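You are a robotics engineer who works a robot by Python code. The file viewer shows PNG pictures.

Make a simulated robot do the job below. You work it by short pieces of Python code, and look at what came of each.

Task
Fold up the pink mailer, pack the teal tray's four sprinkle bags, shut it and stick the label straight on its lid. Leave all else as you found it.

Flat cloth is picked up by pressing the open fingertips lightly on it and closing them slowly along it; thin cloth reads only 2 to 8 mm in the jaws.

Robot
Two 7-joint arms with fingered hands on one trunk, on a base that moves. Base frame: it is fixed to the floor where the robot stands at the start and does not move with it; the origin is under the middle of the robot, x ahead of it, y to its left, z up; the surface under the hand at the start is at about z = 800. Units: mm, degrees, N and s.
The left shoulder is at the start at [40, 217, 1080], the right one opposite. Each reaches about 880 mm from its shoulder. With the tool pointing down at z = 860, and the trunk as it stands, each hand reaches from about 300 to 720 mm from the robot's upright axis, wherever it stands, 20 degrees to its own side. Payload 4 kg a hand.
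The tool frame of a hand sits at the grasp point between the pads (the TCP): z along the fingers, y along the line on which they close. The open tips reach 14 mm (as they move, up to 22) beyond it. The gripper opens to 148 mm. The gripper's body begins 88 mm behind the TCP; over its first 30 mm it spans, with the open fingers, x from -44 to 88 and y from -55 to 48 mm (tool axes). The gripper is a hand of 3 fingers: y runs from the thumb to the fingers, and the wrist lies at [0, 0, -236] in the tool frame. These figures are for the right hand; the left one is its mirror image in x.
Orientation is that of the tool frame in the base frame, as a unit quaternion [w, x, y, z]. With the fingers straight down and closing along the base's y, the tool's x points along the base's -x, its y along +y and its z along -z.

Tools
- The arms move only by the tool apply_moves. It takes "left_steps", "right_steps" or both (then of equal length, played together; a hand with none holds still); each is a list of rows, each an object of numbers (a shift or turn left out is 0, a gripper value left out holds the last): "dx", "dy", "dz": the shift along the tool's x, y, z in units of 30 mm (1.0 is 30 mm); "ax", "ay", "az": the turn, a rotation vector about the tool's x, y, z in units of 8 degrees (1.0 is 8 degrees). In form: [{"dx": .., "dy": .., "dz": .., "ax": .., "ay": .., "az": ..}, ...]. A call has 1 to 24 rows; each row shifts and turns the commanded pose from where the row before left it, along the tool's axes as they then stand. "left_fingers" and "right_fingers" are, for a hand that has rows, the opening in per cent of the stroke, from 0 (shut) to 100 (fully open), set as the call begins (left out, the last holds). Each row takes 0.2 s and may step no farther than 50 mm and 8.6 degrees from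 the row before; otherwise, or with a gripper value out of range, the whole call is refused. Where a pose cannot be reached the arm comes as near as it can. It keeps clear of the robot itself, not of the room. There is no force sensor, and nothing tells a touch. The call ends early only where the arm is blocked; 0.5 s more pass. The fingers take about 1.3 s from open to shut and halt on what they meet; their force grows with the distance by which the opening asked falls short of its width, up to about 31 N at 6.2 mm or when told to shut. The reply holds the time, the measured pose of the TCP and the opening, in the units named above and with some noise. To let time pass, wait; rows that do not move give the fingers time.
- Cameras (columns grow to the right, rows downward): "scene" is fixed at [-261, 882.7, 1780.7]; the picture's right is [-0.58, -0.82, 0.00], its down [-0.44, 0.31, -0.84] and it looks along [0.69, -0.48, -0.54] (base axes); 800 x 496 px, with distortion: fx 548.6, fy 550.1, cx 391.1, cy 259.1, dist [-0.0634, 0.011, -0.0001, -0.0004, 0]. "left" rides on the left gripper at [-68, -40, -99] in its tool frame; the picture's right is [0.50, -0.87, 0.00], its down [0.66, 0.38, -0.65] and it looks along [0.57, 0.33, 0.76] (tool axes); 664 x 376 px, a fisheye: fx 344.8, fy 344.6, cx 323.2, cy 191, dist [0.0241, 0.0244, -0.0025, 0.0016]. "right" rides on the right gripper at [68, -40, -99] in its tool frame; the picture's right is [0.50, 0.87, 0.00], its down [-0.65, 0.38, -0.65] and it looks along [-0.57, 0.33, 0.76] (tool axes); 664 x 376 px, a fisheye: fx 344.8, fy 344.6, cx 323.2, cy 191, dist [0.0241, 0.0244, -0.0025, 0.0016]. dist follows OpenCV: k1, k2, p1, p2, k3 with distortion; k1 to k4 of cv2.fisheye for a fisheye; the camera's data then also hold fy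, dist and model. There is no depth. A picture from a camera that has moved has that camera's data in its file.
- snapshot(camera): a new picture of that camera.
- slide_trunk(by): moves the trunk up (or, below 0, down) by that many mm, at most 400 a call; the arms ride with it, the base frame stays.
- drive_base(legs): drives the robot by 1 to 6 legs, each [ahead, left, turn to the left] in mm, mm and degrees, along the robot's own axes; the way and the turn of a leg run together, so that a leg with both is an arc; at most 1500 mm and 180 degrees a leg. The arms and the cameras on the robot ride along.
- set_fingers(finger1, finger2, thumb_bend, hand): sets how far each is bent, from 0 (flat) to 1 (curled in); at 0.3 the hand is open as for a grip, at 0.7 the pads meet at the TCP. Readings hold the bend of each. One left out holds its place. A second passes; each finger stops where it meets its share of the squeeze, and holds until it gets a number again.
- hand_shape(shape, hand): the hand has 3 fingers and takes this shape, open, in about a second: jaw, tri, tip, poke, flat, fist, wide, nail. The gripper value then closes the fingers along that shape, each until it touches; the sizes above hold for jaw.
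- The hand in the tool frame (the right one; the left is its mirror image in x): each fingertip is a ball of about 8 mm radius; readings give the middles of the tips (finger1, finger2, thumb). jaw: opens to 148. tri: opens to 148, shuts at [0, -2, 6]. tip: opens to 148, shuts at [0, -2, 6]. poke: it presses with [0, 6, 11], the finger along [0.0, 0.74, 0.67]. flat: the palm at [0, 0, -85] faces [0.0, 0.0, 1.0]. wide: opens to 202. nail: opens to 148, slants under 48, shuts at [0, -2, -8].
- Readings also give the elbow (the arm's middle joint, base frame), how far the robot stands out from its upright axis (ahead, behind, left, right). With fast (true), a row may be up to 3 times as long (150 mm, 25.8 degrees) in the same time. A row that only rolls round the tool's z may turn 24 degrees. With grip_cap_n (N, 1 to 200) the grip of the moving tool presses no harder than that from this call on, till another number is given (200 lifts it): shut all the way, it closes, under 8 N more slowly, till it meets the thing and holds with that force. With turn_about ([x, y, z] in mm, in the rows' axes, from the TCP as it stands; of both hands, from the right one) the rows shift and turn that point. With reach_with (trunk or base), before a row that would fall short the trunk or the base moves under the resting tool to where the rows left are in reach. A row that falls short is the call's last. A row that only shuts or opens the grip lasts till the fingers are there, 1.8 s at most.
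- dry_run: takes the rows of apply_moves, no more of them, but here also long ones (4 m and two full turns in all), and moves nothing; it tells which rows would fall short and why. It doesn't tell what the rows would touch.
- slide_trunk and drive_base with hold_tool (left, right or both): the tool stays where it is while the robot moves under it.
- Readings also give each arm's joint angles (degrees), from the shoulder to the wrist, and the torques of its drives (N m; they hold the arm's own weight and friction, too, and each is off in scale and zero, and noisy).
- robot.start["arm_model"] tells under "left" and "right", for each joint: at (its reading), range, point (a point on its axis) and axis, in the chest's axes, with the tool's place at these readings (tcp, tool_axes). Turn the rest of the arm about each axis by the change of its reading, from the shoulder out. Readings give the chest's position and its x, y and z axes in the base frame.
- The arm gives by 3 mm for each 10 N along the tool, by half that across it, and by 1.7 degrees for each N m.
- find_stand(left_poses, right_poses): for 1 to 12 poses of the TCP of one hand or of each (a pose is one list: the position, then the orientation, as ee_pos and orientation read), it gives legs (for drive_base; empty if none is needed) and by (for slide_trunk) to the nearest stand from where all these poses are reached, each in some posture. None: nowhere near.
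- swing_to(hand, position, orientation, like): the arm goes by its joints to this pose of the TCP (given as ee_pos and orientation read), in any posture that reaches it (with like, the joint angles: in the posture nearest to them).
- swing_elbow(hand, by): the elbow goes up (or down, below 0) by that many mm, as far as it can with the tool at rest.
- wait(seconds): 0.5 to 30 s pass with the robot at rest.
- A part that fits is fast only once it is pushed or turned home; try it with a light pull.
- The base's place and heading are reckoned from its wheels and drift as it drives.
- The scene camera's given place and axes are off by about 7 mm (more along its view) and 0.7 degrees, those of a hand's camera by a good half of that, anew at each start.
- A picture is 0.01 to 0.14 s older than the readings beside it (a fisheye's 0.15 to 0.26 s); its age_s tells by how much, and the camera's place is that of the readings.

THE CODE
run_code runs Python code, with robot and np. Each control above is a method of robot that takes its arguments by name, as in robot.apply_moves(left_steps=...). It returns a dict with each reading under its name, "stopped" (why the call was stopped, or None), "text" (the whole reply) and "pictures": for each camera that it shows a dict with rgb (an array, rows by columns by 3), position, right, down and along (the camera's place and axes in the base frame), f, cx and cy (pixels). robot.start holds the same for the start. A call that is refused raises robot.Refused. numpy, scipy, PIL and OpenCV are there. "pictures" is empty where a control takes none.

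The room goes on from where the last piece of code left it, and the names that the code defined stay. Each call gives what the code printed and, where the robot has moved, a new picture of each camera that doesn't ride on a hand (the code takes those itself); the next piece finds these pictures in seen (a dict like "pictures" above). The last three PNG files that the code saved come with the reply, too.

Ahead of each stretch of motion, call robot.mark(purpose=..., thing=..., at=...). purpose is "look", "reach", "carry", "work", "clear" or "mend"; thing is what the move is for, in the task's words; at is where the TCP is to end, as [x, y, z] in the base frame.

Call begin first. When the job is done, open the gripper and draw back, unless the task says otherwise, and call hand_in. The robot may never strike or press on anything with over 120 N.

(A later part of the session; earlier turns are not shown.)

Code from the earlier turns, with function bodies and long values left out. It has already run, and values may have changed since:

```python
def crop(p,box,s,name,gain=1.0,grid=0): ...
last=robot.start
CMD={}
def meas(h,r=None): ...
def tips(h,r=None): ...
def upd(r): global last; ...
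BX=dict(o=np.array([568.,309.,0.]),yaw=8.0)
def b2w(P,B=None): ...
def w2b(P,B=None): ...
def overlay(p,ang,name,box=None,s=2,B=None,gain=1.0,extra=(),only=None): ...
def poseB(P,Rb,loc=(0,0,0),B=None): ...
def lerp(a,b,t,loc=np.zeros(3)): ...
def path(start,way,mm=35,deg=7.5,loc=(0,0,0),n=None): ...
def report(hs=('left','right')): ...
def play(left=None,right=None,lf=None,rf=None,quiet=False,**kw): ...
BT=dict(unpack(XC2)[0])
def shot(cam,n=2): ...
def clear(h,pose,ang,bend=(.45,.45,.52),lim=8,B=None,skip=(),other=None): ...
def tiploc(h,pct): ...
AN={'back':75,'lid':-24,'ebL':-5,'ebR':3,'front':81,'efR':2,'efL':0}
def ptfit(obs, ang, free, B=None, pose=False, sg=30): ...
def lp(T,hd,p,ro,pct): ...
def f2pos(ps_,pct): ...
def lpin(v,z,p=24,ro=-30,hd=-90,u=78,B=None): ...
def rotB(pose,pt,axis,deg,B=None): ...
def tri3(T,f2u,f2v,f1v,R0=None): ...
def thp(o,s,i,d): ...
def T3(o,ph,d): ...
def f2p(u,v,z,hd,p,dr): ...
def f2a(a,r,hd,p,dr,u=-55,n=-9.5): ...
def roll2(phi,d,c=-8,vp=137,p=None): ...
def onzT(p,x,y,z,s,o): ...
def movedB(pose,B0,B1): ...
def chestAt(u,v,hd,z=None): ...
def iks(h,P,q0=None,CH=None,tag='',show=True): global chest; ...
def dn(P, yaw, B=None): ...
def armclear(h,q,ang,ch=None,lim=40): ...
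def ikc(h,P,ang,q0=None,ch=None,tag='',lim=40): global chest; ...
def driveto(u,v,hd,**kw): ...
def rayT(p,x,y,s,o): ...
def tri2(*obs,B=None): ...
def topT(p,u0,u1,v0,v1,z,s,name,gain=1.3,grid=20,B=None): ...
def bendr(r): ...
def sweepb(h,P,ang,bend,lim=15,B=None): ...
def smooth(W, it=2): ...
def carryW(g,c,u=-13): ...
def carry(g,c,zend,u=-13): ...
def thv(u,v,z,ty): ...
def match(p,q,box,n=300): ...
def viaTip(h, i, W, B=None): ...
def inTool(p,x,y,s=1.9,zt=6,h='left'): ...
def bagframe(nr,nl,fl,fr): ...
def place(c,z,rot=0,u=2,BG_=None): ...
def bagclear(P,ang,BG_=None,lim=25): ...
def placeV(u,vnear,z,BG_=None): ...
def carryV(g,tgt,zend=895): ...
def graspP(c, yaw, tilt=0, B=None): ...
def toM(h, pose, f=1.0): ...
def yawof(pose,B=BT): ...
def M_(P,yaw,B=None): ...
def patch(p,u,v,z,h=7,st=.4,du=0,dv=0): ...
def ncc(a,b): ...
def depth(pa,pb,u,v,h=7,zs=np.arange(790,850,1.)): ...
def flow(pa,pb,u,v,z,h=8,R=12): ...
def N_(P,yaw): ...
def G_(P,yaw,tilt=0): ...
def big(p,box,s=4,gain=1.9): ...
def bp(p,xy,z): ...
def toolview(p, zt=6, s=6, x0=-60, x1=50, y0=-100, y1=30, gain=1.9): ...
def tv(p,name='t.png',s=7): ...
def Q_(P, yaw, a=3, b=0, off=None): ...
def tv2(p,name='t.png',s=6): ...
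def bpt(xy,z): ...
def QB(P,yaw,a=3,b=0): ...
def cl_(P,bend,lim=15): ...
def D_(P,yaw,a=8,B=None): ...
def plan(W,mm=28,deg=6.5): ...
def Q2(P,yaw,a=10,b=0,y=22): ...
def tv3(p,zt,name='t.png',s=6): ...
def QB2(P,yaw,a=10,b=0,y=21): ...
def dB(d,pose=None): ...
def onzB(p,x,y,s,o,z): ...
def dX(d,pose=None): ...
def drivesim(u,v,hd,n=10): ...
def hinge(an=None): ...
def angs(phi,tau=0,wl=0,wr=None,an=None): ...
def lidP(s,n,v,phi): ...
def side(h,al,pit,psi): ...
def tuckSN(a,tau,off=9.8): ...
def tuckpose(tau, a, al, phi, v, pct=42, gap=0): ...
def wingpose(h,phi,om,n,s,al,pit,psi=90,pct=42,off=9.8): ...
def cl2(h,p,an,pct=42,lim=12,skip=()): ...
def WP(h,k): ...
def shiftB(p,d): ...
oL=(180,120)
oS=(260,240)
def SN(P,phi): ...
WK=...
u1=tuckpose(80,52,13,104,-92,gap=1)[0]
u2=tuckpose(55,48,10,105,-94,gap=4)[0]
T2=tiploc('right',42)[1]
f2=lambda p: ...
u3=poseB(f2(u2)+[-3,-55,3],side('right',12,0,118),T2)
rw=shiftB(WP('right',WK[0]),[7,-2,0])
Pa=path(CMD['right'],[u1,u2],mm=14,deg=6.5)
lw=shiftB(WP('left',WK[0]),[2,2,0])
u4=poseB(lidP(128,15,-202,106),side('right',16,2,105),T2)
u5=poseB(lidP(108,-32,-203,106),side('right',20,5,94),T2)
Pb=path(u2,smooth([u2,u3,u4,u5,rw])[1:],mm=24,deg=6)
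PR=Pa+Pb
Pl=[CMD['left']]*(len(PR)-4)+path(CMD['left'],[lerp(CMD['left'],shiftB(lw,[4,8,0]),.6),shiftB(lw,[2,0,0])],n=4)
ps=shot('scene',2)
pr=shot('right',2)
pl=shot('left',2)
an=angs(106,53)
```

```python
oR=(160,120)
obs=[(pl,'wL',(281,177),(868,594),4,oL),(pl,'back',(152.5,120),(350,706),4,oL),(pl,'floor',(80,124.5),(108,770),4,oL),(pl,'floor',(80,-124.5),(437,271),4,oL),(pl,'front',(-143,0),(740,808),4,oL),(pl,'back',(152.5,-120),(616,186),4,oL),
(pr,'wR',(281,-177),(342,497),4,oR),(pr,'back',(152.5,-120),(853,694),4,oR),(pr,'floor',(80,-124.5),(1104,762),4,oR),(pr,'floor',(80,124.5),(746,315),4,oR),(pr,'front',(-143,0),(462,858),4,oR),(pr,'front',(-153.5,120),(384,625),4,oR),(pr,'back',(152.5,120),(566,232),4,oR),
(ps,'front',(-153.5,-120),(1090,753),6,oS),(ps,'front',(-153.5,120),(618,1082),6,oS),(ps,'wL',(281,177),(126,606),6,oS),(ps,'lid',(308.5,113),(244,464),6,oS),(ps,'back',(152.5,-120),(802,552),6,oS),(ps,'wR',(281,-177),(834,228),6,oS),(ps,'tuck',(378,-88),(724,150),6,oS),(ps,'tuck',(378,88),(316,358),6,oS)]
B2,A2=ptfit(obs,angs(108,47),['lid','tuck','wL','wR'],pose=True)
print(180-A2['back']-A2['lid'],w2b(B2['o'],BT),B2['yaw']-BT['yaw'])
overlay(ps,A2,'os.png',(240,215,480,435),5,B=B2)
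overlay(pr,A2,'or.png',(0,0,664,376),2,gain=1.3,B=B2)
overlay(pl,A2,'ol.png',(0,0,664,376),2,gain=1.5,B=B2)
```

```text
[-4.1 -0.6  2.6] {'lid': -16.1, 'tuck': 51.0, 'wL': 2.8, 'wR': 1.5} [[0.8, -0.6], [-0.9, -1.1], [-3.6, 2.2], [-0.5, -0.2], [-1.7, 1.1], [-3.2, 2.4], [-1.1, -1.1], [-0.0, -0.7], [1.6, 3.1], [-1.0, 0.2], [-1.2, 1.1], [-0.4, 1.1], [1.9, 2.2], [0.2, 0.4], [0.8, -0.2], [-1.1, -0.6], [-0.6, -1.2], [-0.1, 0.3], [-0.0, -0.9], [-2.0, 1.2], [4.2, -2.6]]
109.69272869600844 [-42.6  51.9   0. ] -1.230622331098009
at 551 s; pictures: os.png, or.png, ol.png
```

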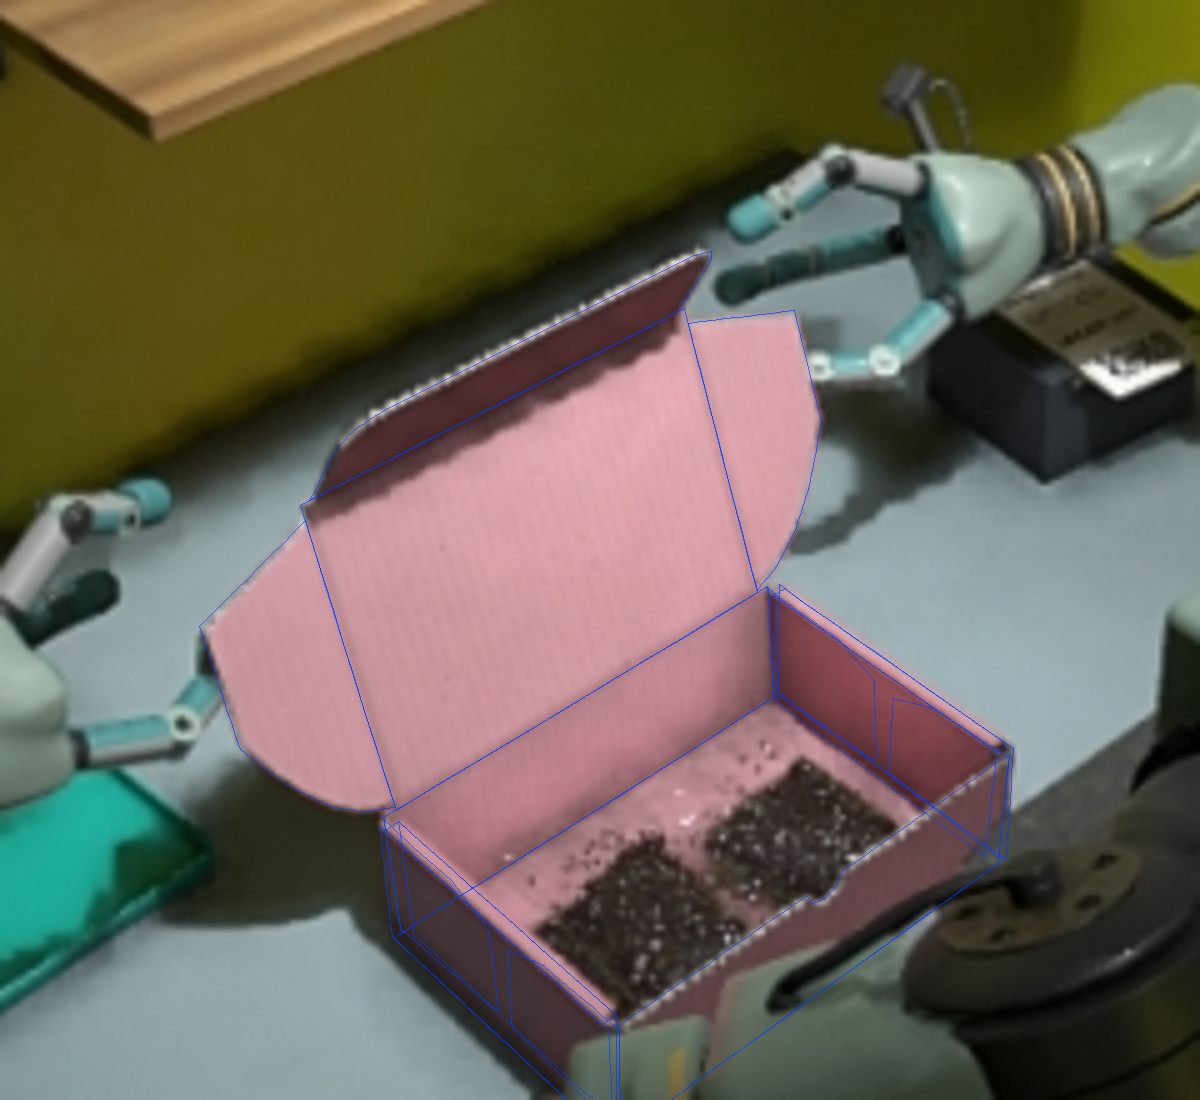

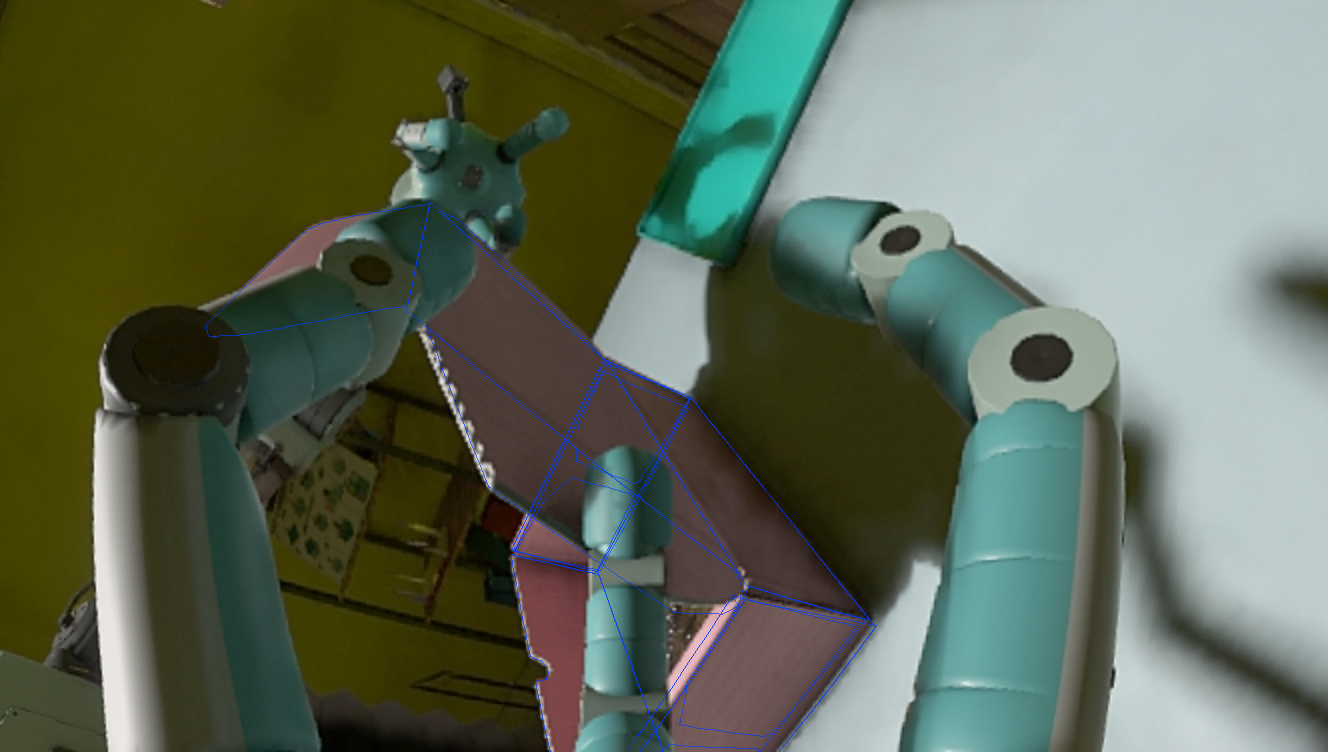

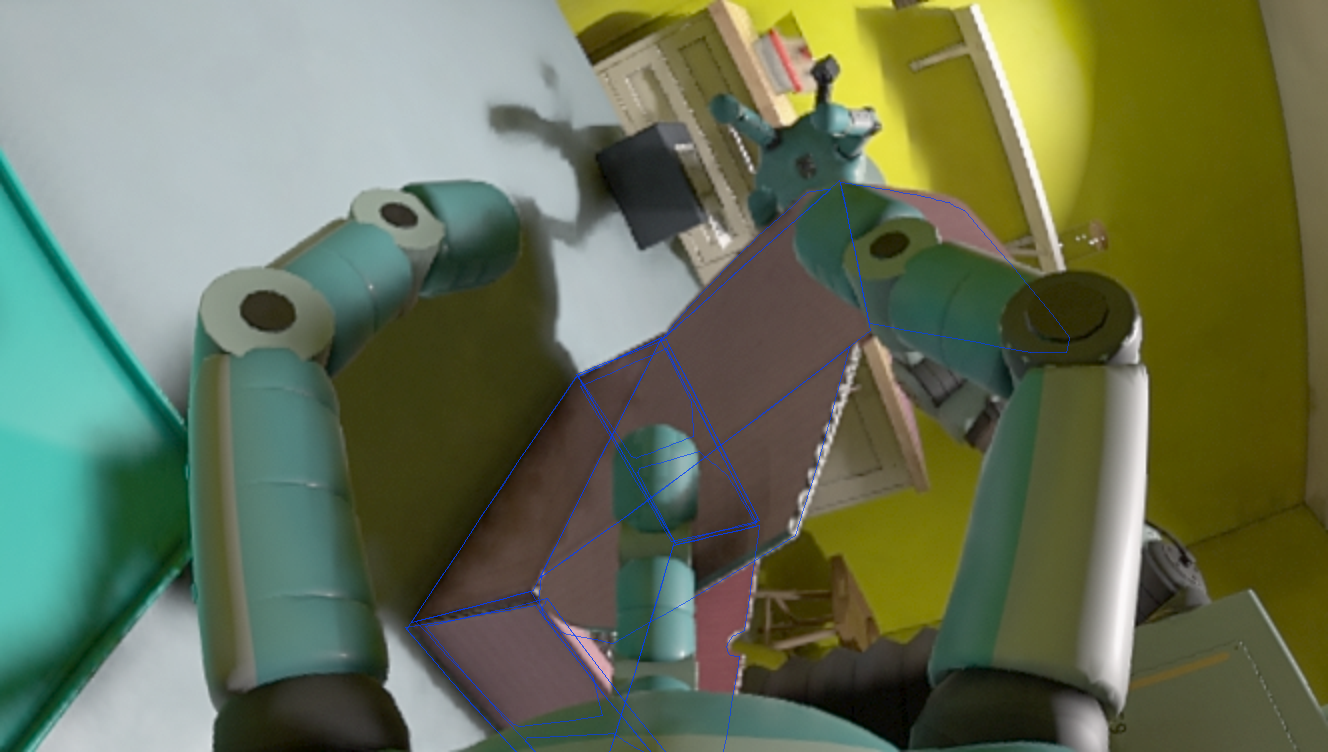

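```python
BX.update(B2);AN['lid']=float(A2['lid'])
for h in('left','right'):print(h,[SN(t,109.7).round() for t in w2b(tips(h))],w2b(CMD[h][0]),w2b(WP(h,WK[0])[0]))
def both(ks,n=None,mm=14,dl=(0,0,0),dr=(0,0,0)):
    WL=[shiftB(WP('left',k),dl) for k in ks];WR=[shiftB(WP('right',k),dr) for k in ks]
    n=n or max(len(path(CMD['left'],WL,mm=mm,deg=5)),len(path(CMD['right'],WR,mm=mm,deg=5)))
    return path(CMD['left'],WL,n=n),path(CMD['right'],WR,n=n)
DL=(1.5,-.5,-2.5);DR=(-.5,0,-1)
L_,R_=both([(104,4,50,98,20,5,19),(100,13,51,98,20,5,17),(94,30,51,98,20,5,13.3)],mm=12,dl=DL,dr=DR);print(len(L_))
robot.mark(purpose='work',thing='side wings of the mailer lid',at=[float(x) for x in R_[-1][0]])
ok=play(left=L_,right=R_)
def look3(an,gr=1.3,gl=1.3):
    global ps,pr,pl
    ps=shot('scene',2);pr=shot('right',2);pl=shot('left',2)
    overlay(ps,an,'os.png',(260,240,470,440),6)
    overlay(pr,an,'or.png',(0,0,664,376),2,gain=gr)
    overlay(pl,an,'ol.png',(0,0,664,376),2,gain=gl)
    print(last['left_bend'],last['right_bend'])
look3(angs(94,51,30))
```

```text
left [array([128., -84., 180.]), array([107., -23., 160.]), array([173., -35., 165.])] [175.7 173.4 982.6] [159.5 178.6 982.6]
right [array([ 124.,  -74., -196.]), array([ 101.,  -16., -171.]), array([ 168.,  -27., -179.])] [ 162.2 -187.6  982.6] [ 159.5 -178.6  982.6]
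6
left tcp_b [106.  183.4 991.6] err [-3.2  4.5  2.2] rot 0.3 q [49.5, 58.8, -61.3, 88.4, -32.4, 51.0, -109.2] open 62.8
right tcp_b [ 108.2 -180.6  991.1] err [ 0.9 -1.2  0.2] rot 0.7 q [45.5, 53.4, -54.0, 90.8, -42.9, 47.0, -99.3] open 61.8
[0.54, 0.53, 0.53] [0.53, 0.53, 0.53]
at 553 s; pictures: scene, os.png, or.png, ol.png
```

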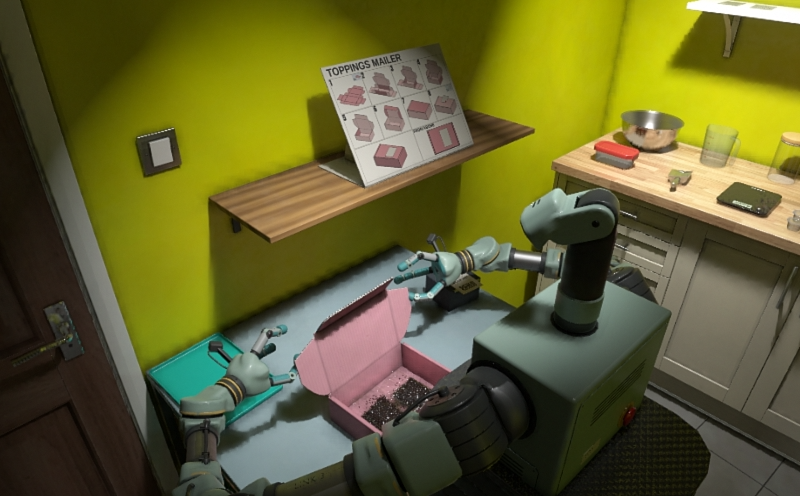

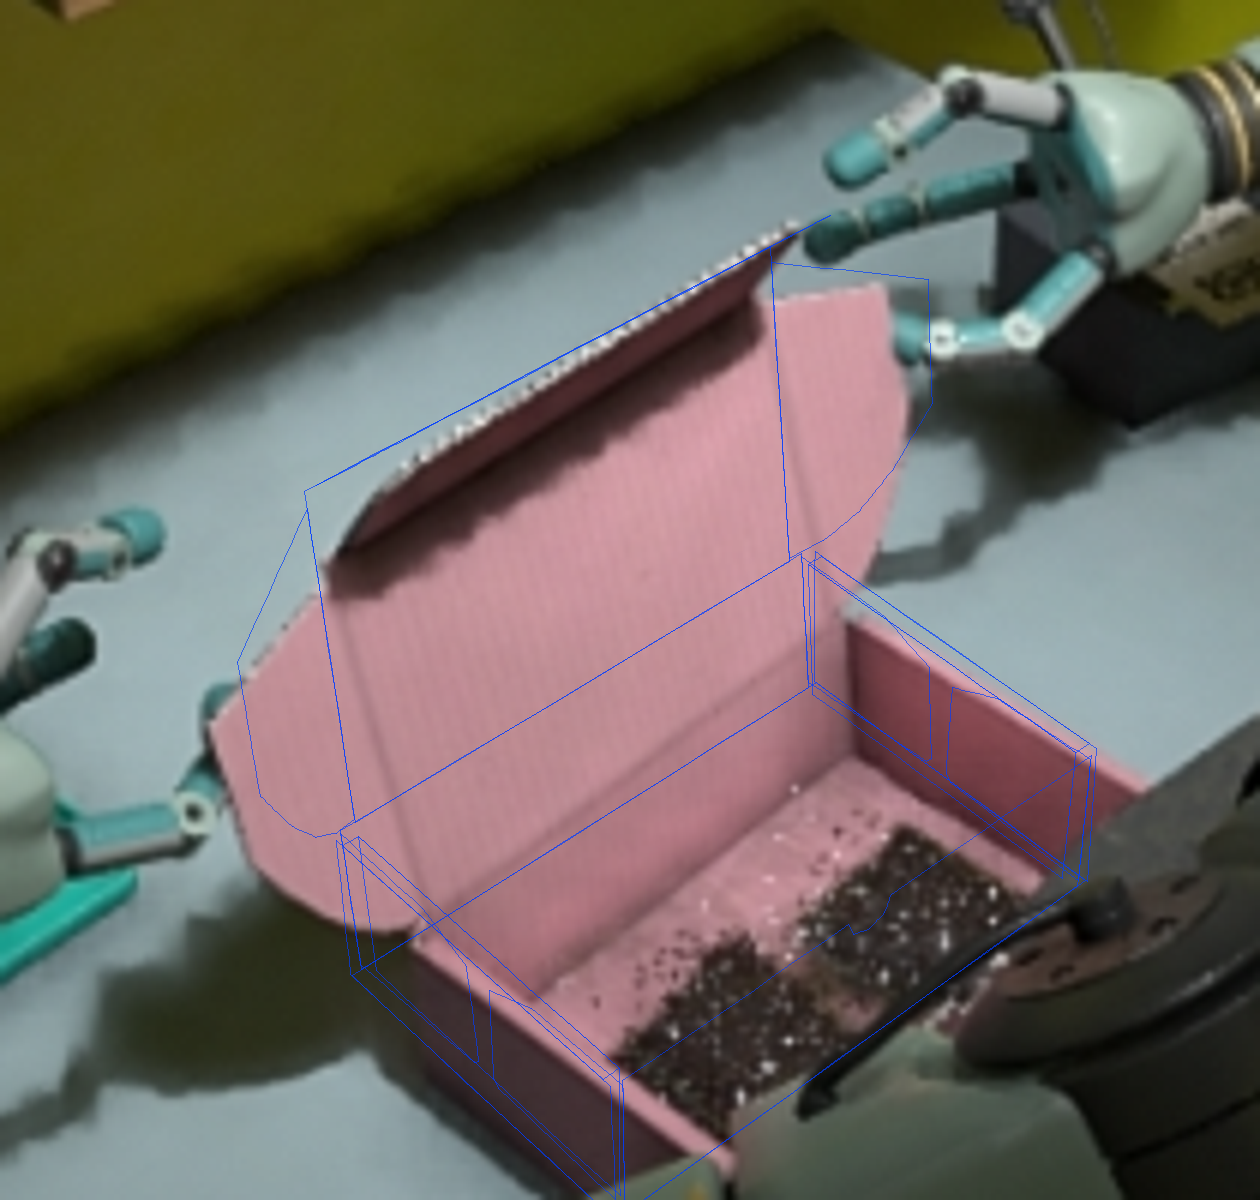

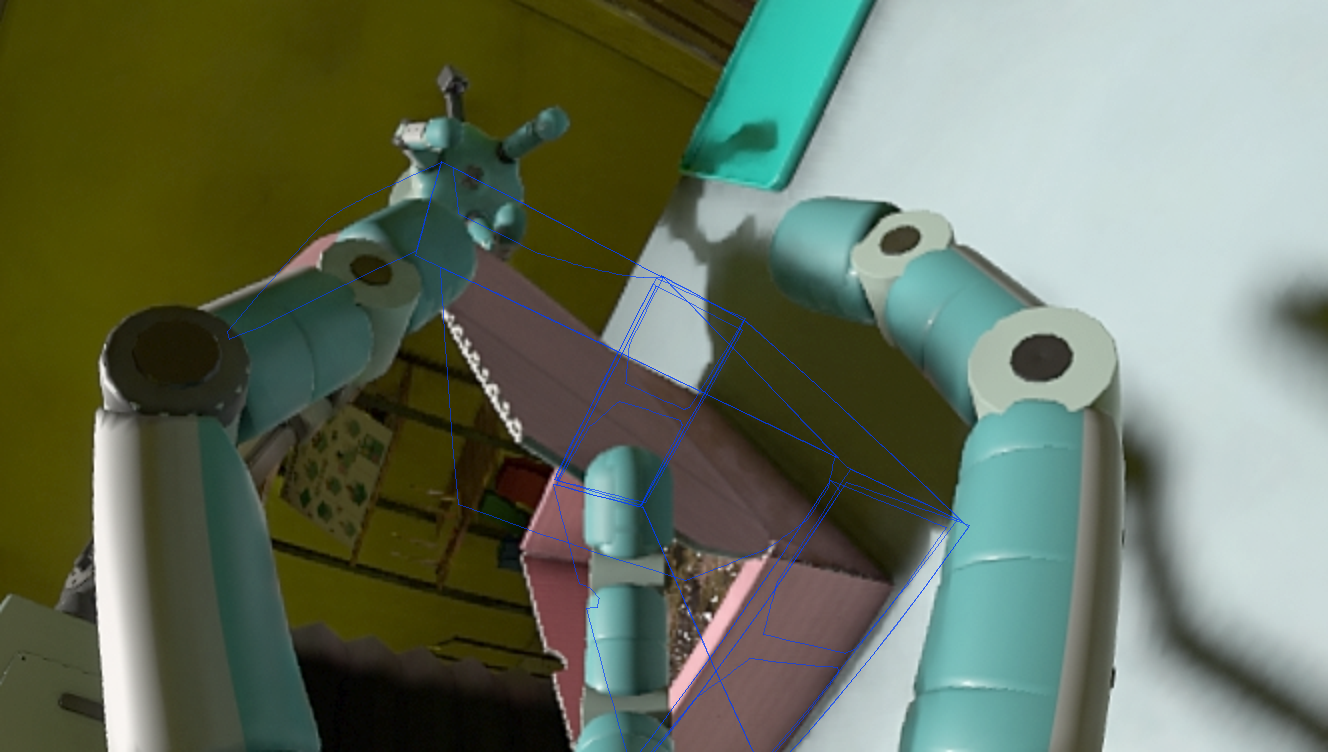

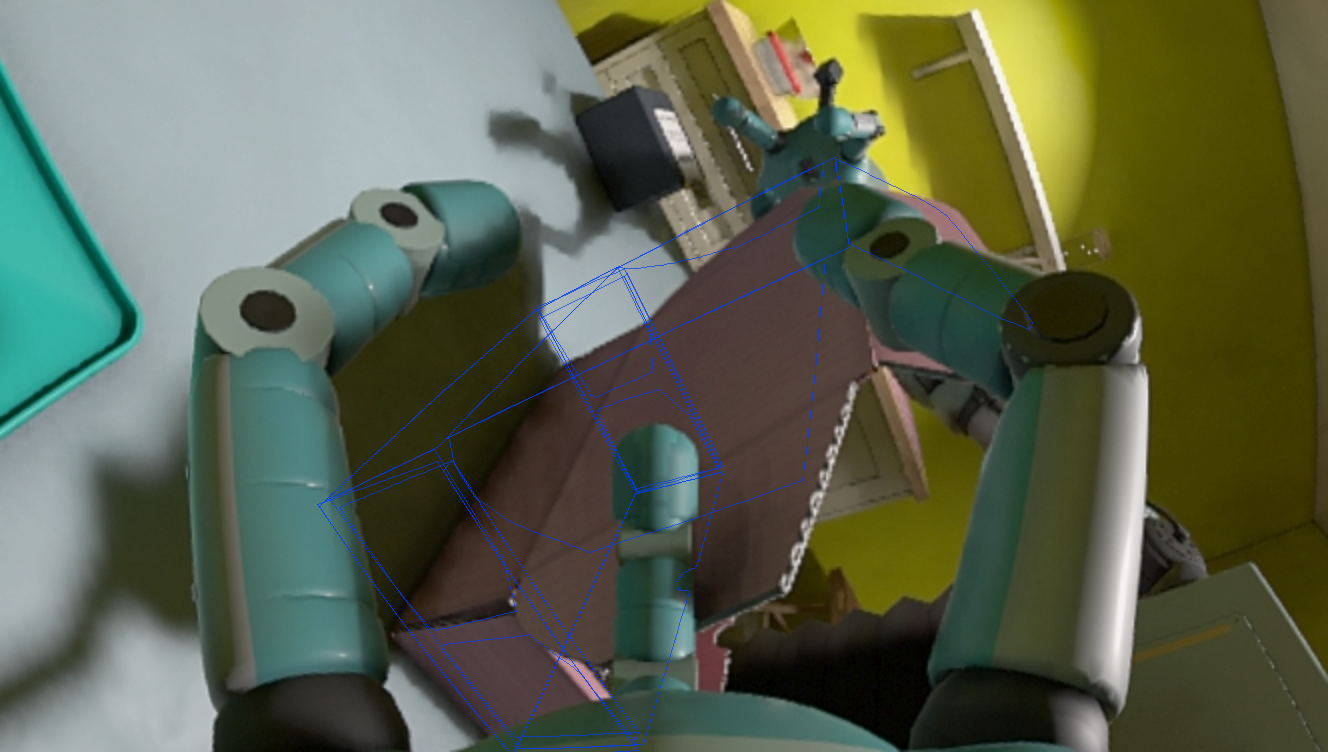

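```python
crop(ps,(270,260,480,460),6,'s.png',grid=10)
crop(pl,(180,120,500,376),4,'l.png',gain=1.6,grid=20)
crop(pr,(160,120,480,376),4,'r.png',gain=1.5,grid=20)
```

```text
at 553 s; pictures: s.png, l.png, r.png
```

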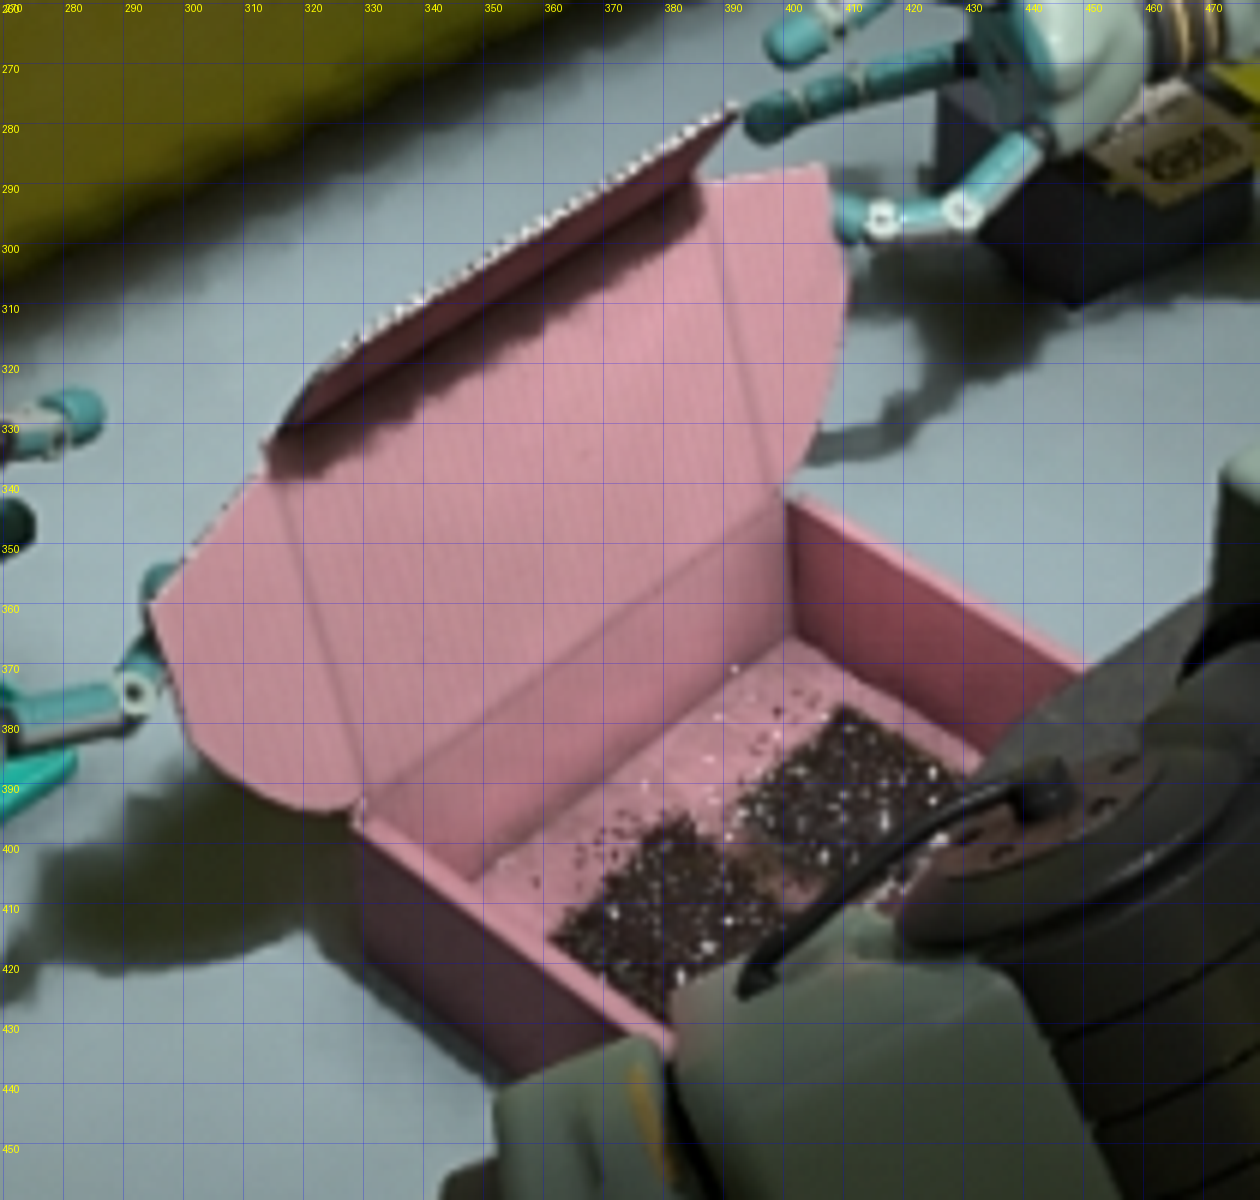

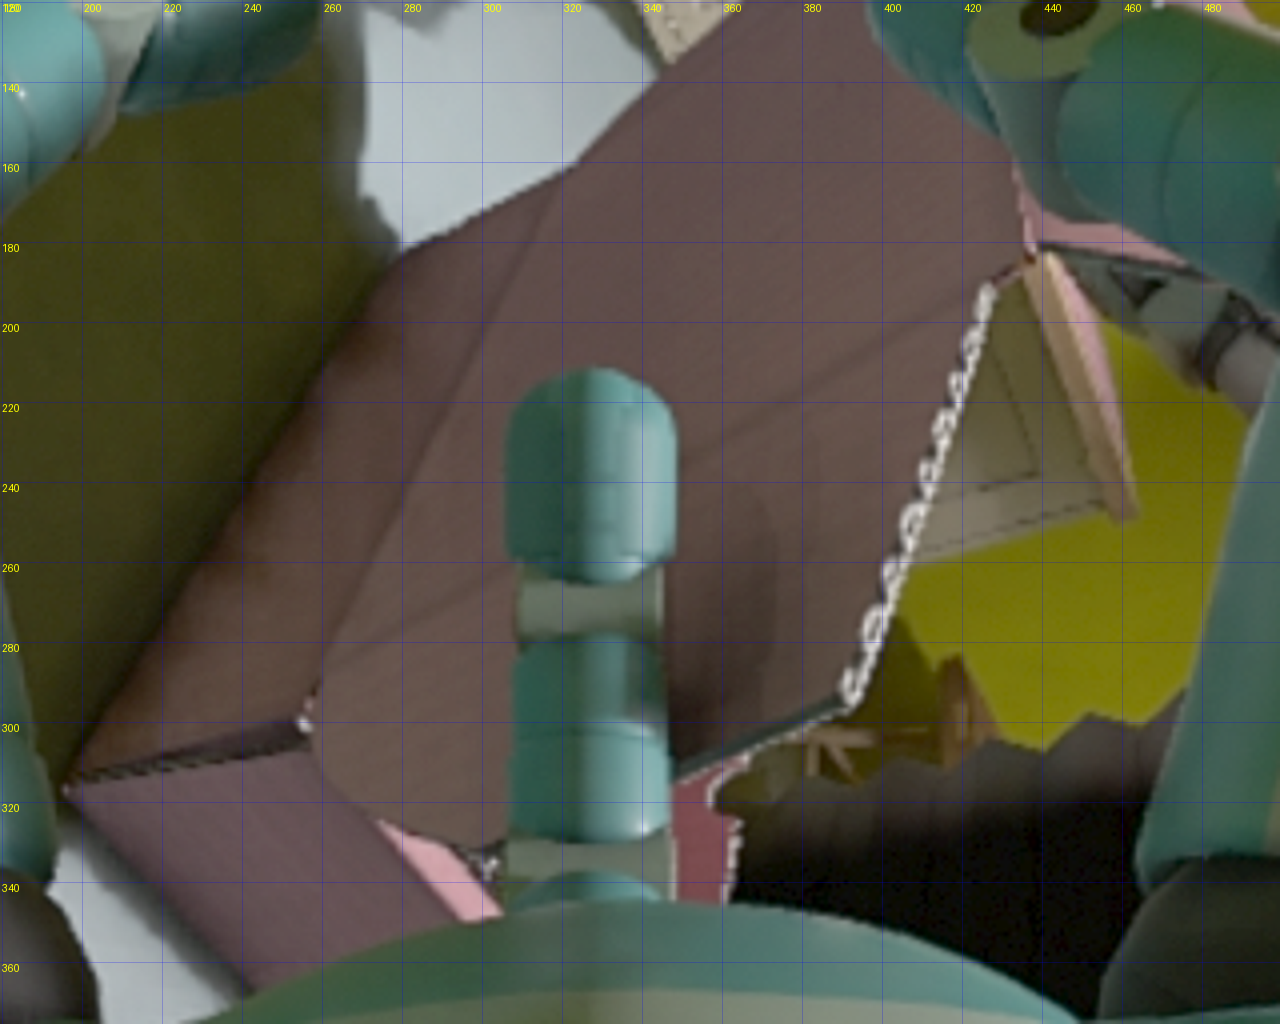

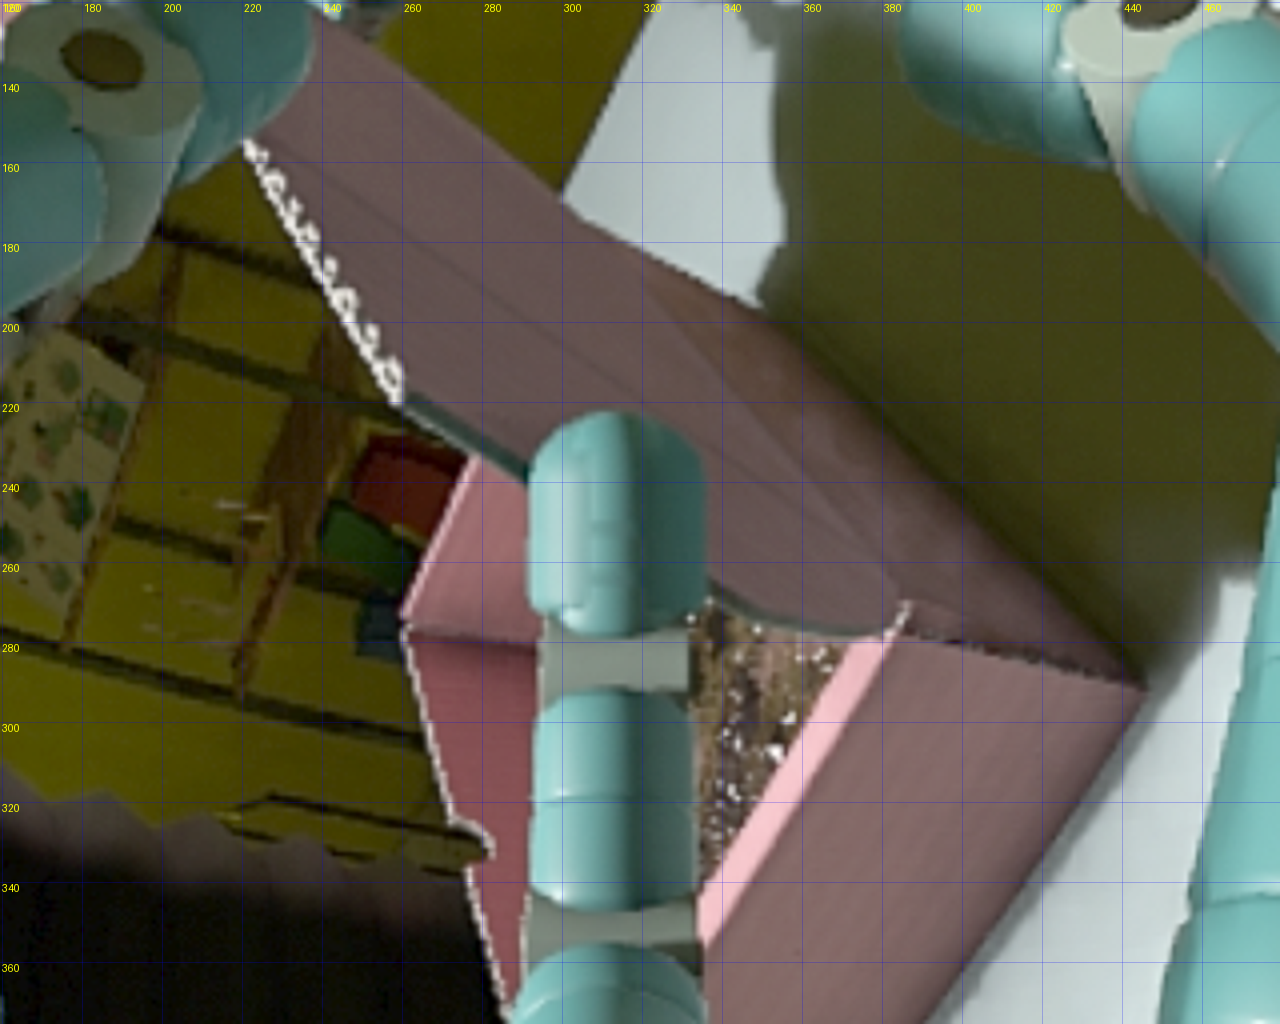

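```python
oS2=(270,260)
obs=[(pl,'wL',(281,177),(850,704),4,oL),(pl,'wL',(301,113),(988,287),4,oL),(pl,'lid',(308.5,113),(1033,257),4,oL),(pl,'back',(152.5,120),(302,724),4,oL),(pl,'floor',(80,124.5),(62,790),4,oL),(pl,'floor',(80,-124.5),(403,252),4,oL),(pl,'front',(-143,0),(710,798),4,oL),(pl,'back',(152.5,-120),(578,163),4,oL),
(pr,'wR',(281,-177),(400,403),4,oR),(pr,'back',(152.5,-120),(903,620),4,oR),(pr,'floor',(80,-124.5),(1148,688),4,oR),(pr,'floor',(80,124.5),(763,308),4,oR),(pr,'front',(-143,0),(491,850),4,oR),(pr,'front',(-153.5,120),(402,622),4,oR),(pr,'back',(152.5,120),(580,218),4,oR),
(ps,'wL',(281,177),(149,604),6,oS2),(ps,'lid',(308.5,113),(262,448),6,oS2),(ps,'back',(152.5,-120),(790,492),6,oS2),(ps,'back',(152.5,120),(354,812),6,oS2),(ps,'wR',(281,-177),(822,164),6,oS2),(ps,'tuck',(378,-88),(733,103),6,oS2)]
B2,A2=ptfit(obs,angs(106,51),['lid','tuck','wL','wR'],pose=True,B=dict(BX,o=b2w([-50,5,0])))
print(180-A2['back']-A2['lid'],w2b(B2['o'],BT),B2['yaw']-BT['yaw'])
overlay(ps,A2,'os.png',(270,260,480,460),6,B=B2)
overlay(pr,A2,'or.png',(0,0,664,376),2,gain=1.3,B=B2)
overlay(pl,A2,'ol.png',(0,0,664,376),2,gain=1.5,B=B2)
```

```text
[-3.  -0.9  4.7] {'lid': -12.0, 'tuck': 47.5, 'wL': 1.7, 'wR': 1.1} [[2.3, -2.4], [-1.6, 1.3], [-1.8, 1.7], [1.0, -1.7], [-0.6, 0.1], [-0.7, 0.6], [-1.2, 0.1], [-2.5, 3.9], [-3.5, -3.0], [-0.1, -1.9], [1.1, 4.0], [-1.9, -1.4], [-0.8, -1.2], [0.0, 0.6], [2.5, 2.3], [-0.3, -0.3], [0.7, -0.9], [0.5, 0.8], [0.8, 0.6], [1.0, -0.7], [-0.4, 0.3]]
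105.56300598703838 [-95.5  57.1   0. ] 3.4408136982433017
at 553 s; pictures: os.png, or.png, ol.png
```

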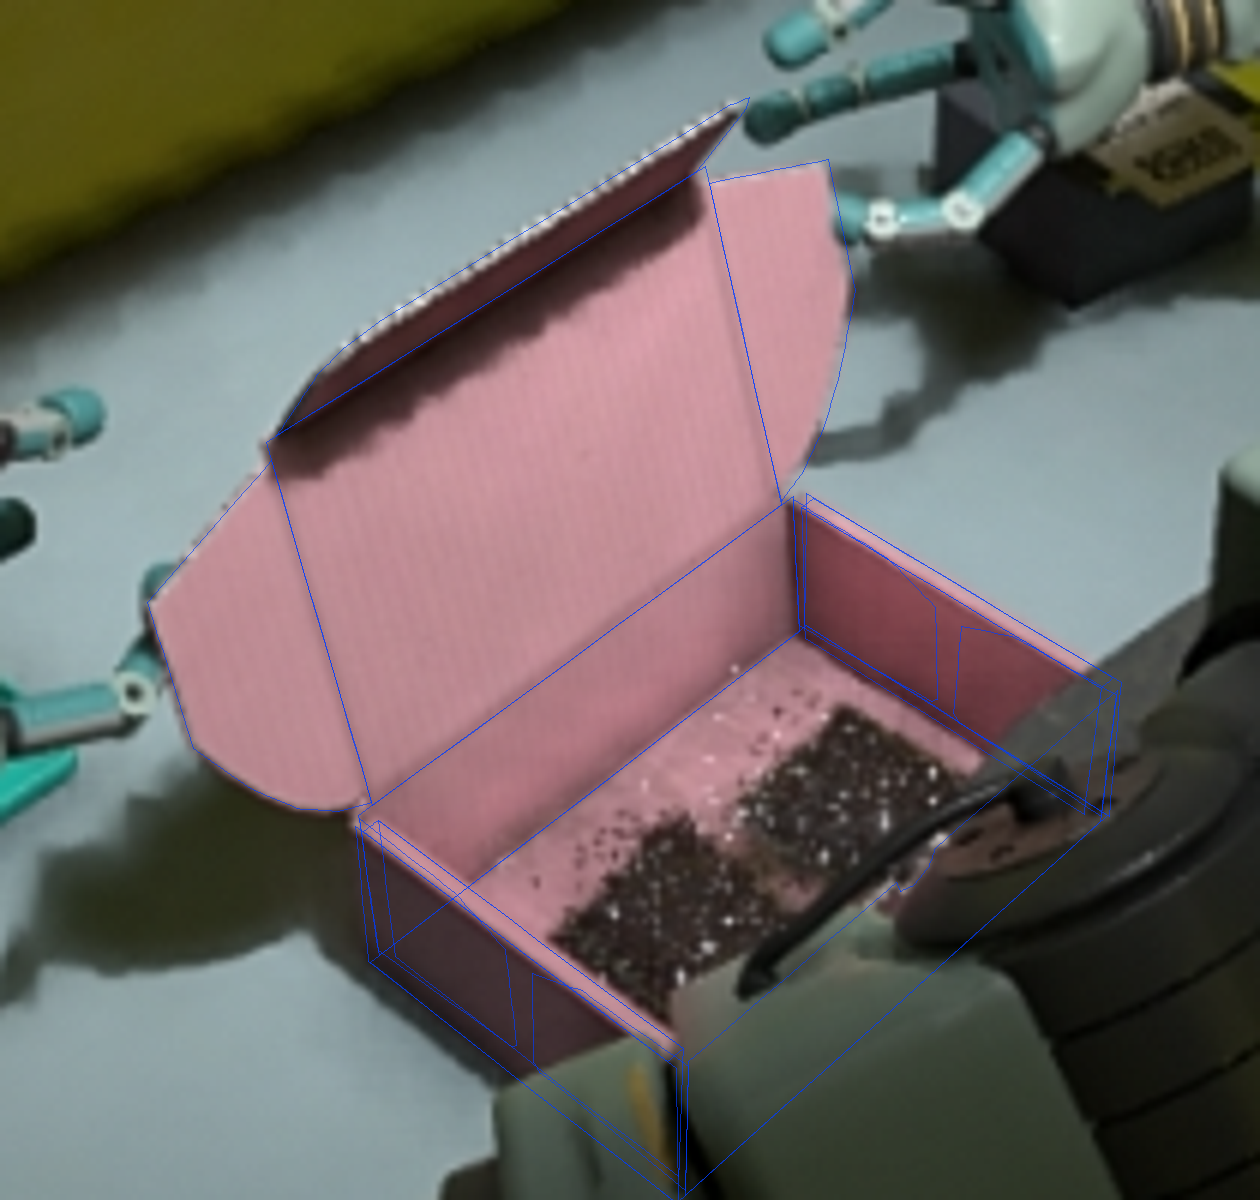

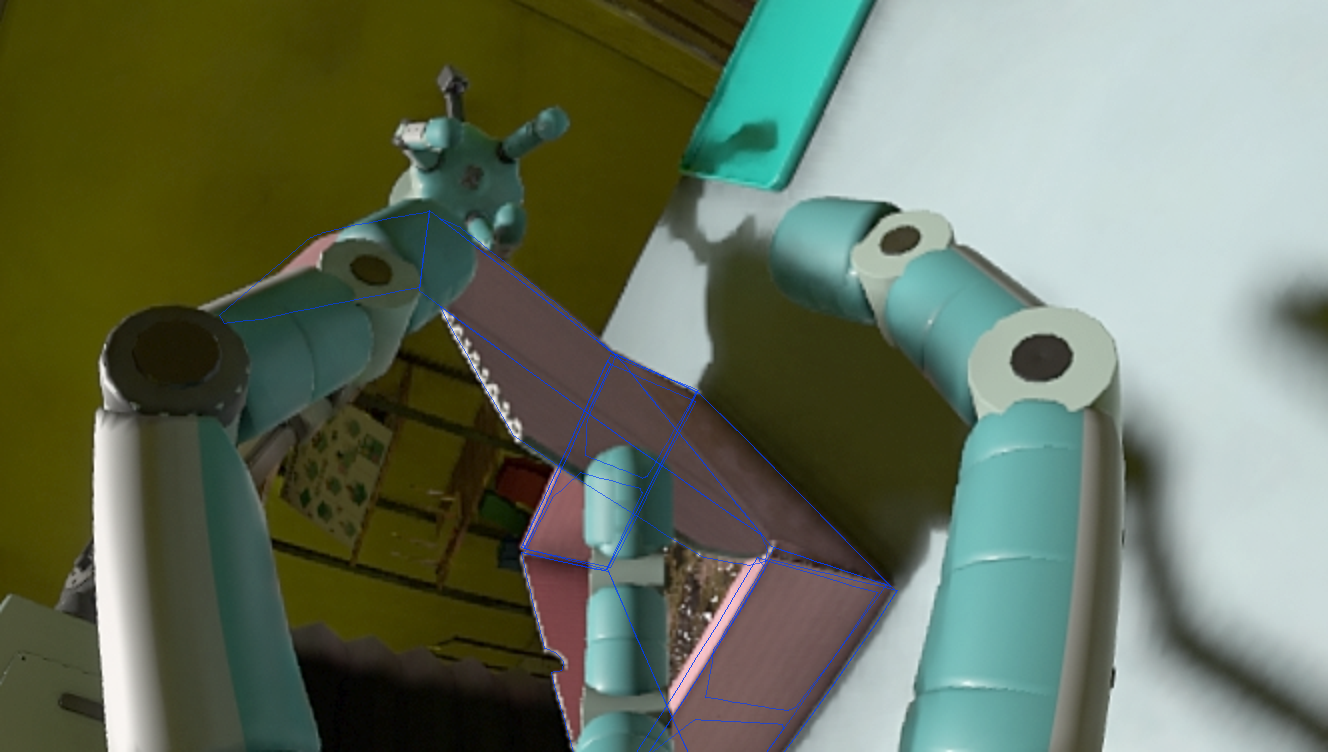

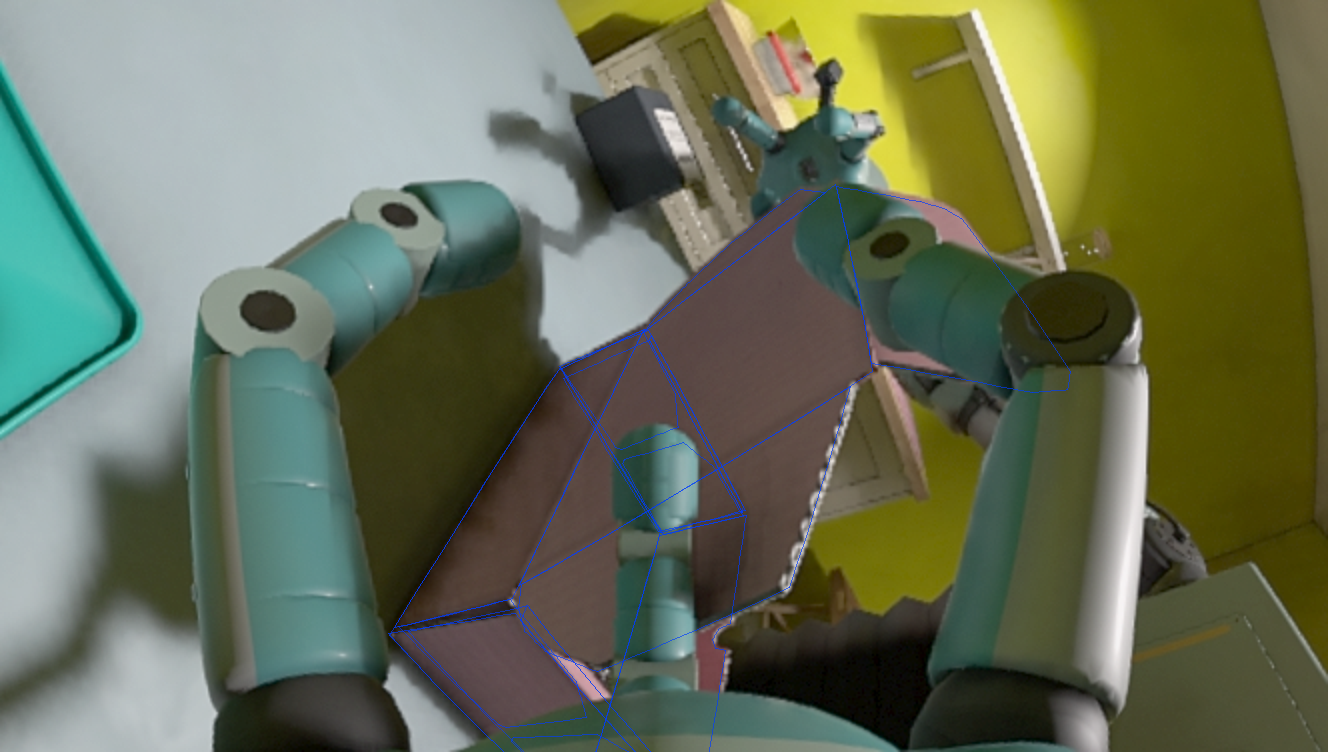

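```python
BX.update(B2);AN['lid']=float(A2['lid'])
for h in('left','right'):
    print(h,[SN(t,105.6).round() for t in w2b(tips(h))])
    for b in ((.53,.53,.53),(.62,.62,.42),(.7,.7,.3)):
        print(b,clear(h,meas(h),angs(105.6,48),b,lim=12),clear(h,meas(h),angs(112,48),b,lim=6))
import inspect
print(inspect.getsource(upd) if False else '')
```

```text
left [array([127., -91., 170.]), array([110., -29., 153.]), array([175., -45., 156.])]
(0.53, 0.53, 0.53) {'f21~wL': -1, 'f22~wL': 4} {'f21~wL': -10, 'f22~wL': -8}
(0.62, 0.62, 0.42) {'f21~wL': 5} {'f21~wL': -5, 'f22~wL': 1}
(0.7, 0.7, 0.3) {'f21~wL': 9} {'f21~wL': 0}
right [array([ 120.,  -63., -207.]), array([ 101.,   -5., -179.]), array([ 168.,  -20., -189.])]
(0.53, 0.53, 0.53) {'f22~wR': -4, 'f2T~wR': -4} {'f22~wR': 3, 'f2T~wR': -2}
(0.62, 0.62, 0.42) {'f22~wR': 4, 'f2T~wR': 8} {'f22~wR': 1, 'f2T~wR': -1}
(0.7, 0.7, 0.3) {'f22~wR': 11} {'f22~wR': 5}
at 553 s; pictures: none, as the robot has not moved
```

```python
robot.mark(purpose='mend',thing='side wings of the mailer lid',at=[float(x) for x in CMD['right'][0]])
upd(robot.set_fingers(finger1=.7,finger2=.7,thumb_bend=.3,hand='right'))
upd(robot.set_fingers(finger1=.7,finger2=.7,thumb_bend=.3,hand='left'))
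print(last['left_fingertips'],last['right_fingertips'],last['left_bend'],last['right_bend']);report()
look3(angs(111,48,0),1.4,1.5)
```

```text
[[-25.5, 15.7, 10.2], [24.1, 13.4, 9.7], [0.7, -58.9, 8.1]] [[7.4, 4.4, 5.7], [-6.5, 4.4, 6.3], [-0.3, -85.9, 5.4]] [0.57, 0.57, 0.48] [0.69, 0.69, 0.31]
left tcp_b [173.  165.6 991.7] err [-3.   4.6  2.3] rot 0.3 q [49.5, 58.8, -61.3, 88.4, -32.4, 51.0, -109.2] open 63.9
right tcp_b [ 145.5 -197.1  991. ] err [ 0.8 -1.1  0.1] rot 0.6 q [45.5, 53.4, -54.0, 90.8, -42.9, 47.0, -99.3] open 75.4
[0.57, 0.57, 0.48] [0.69, 0.69, 0.31]
at 555 s; pictures: scene, os.png, or.png, ol.png
```

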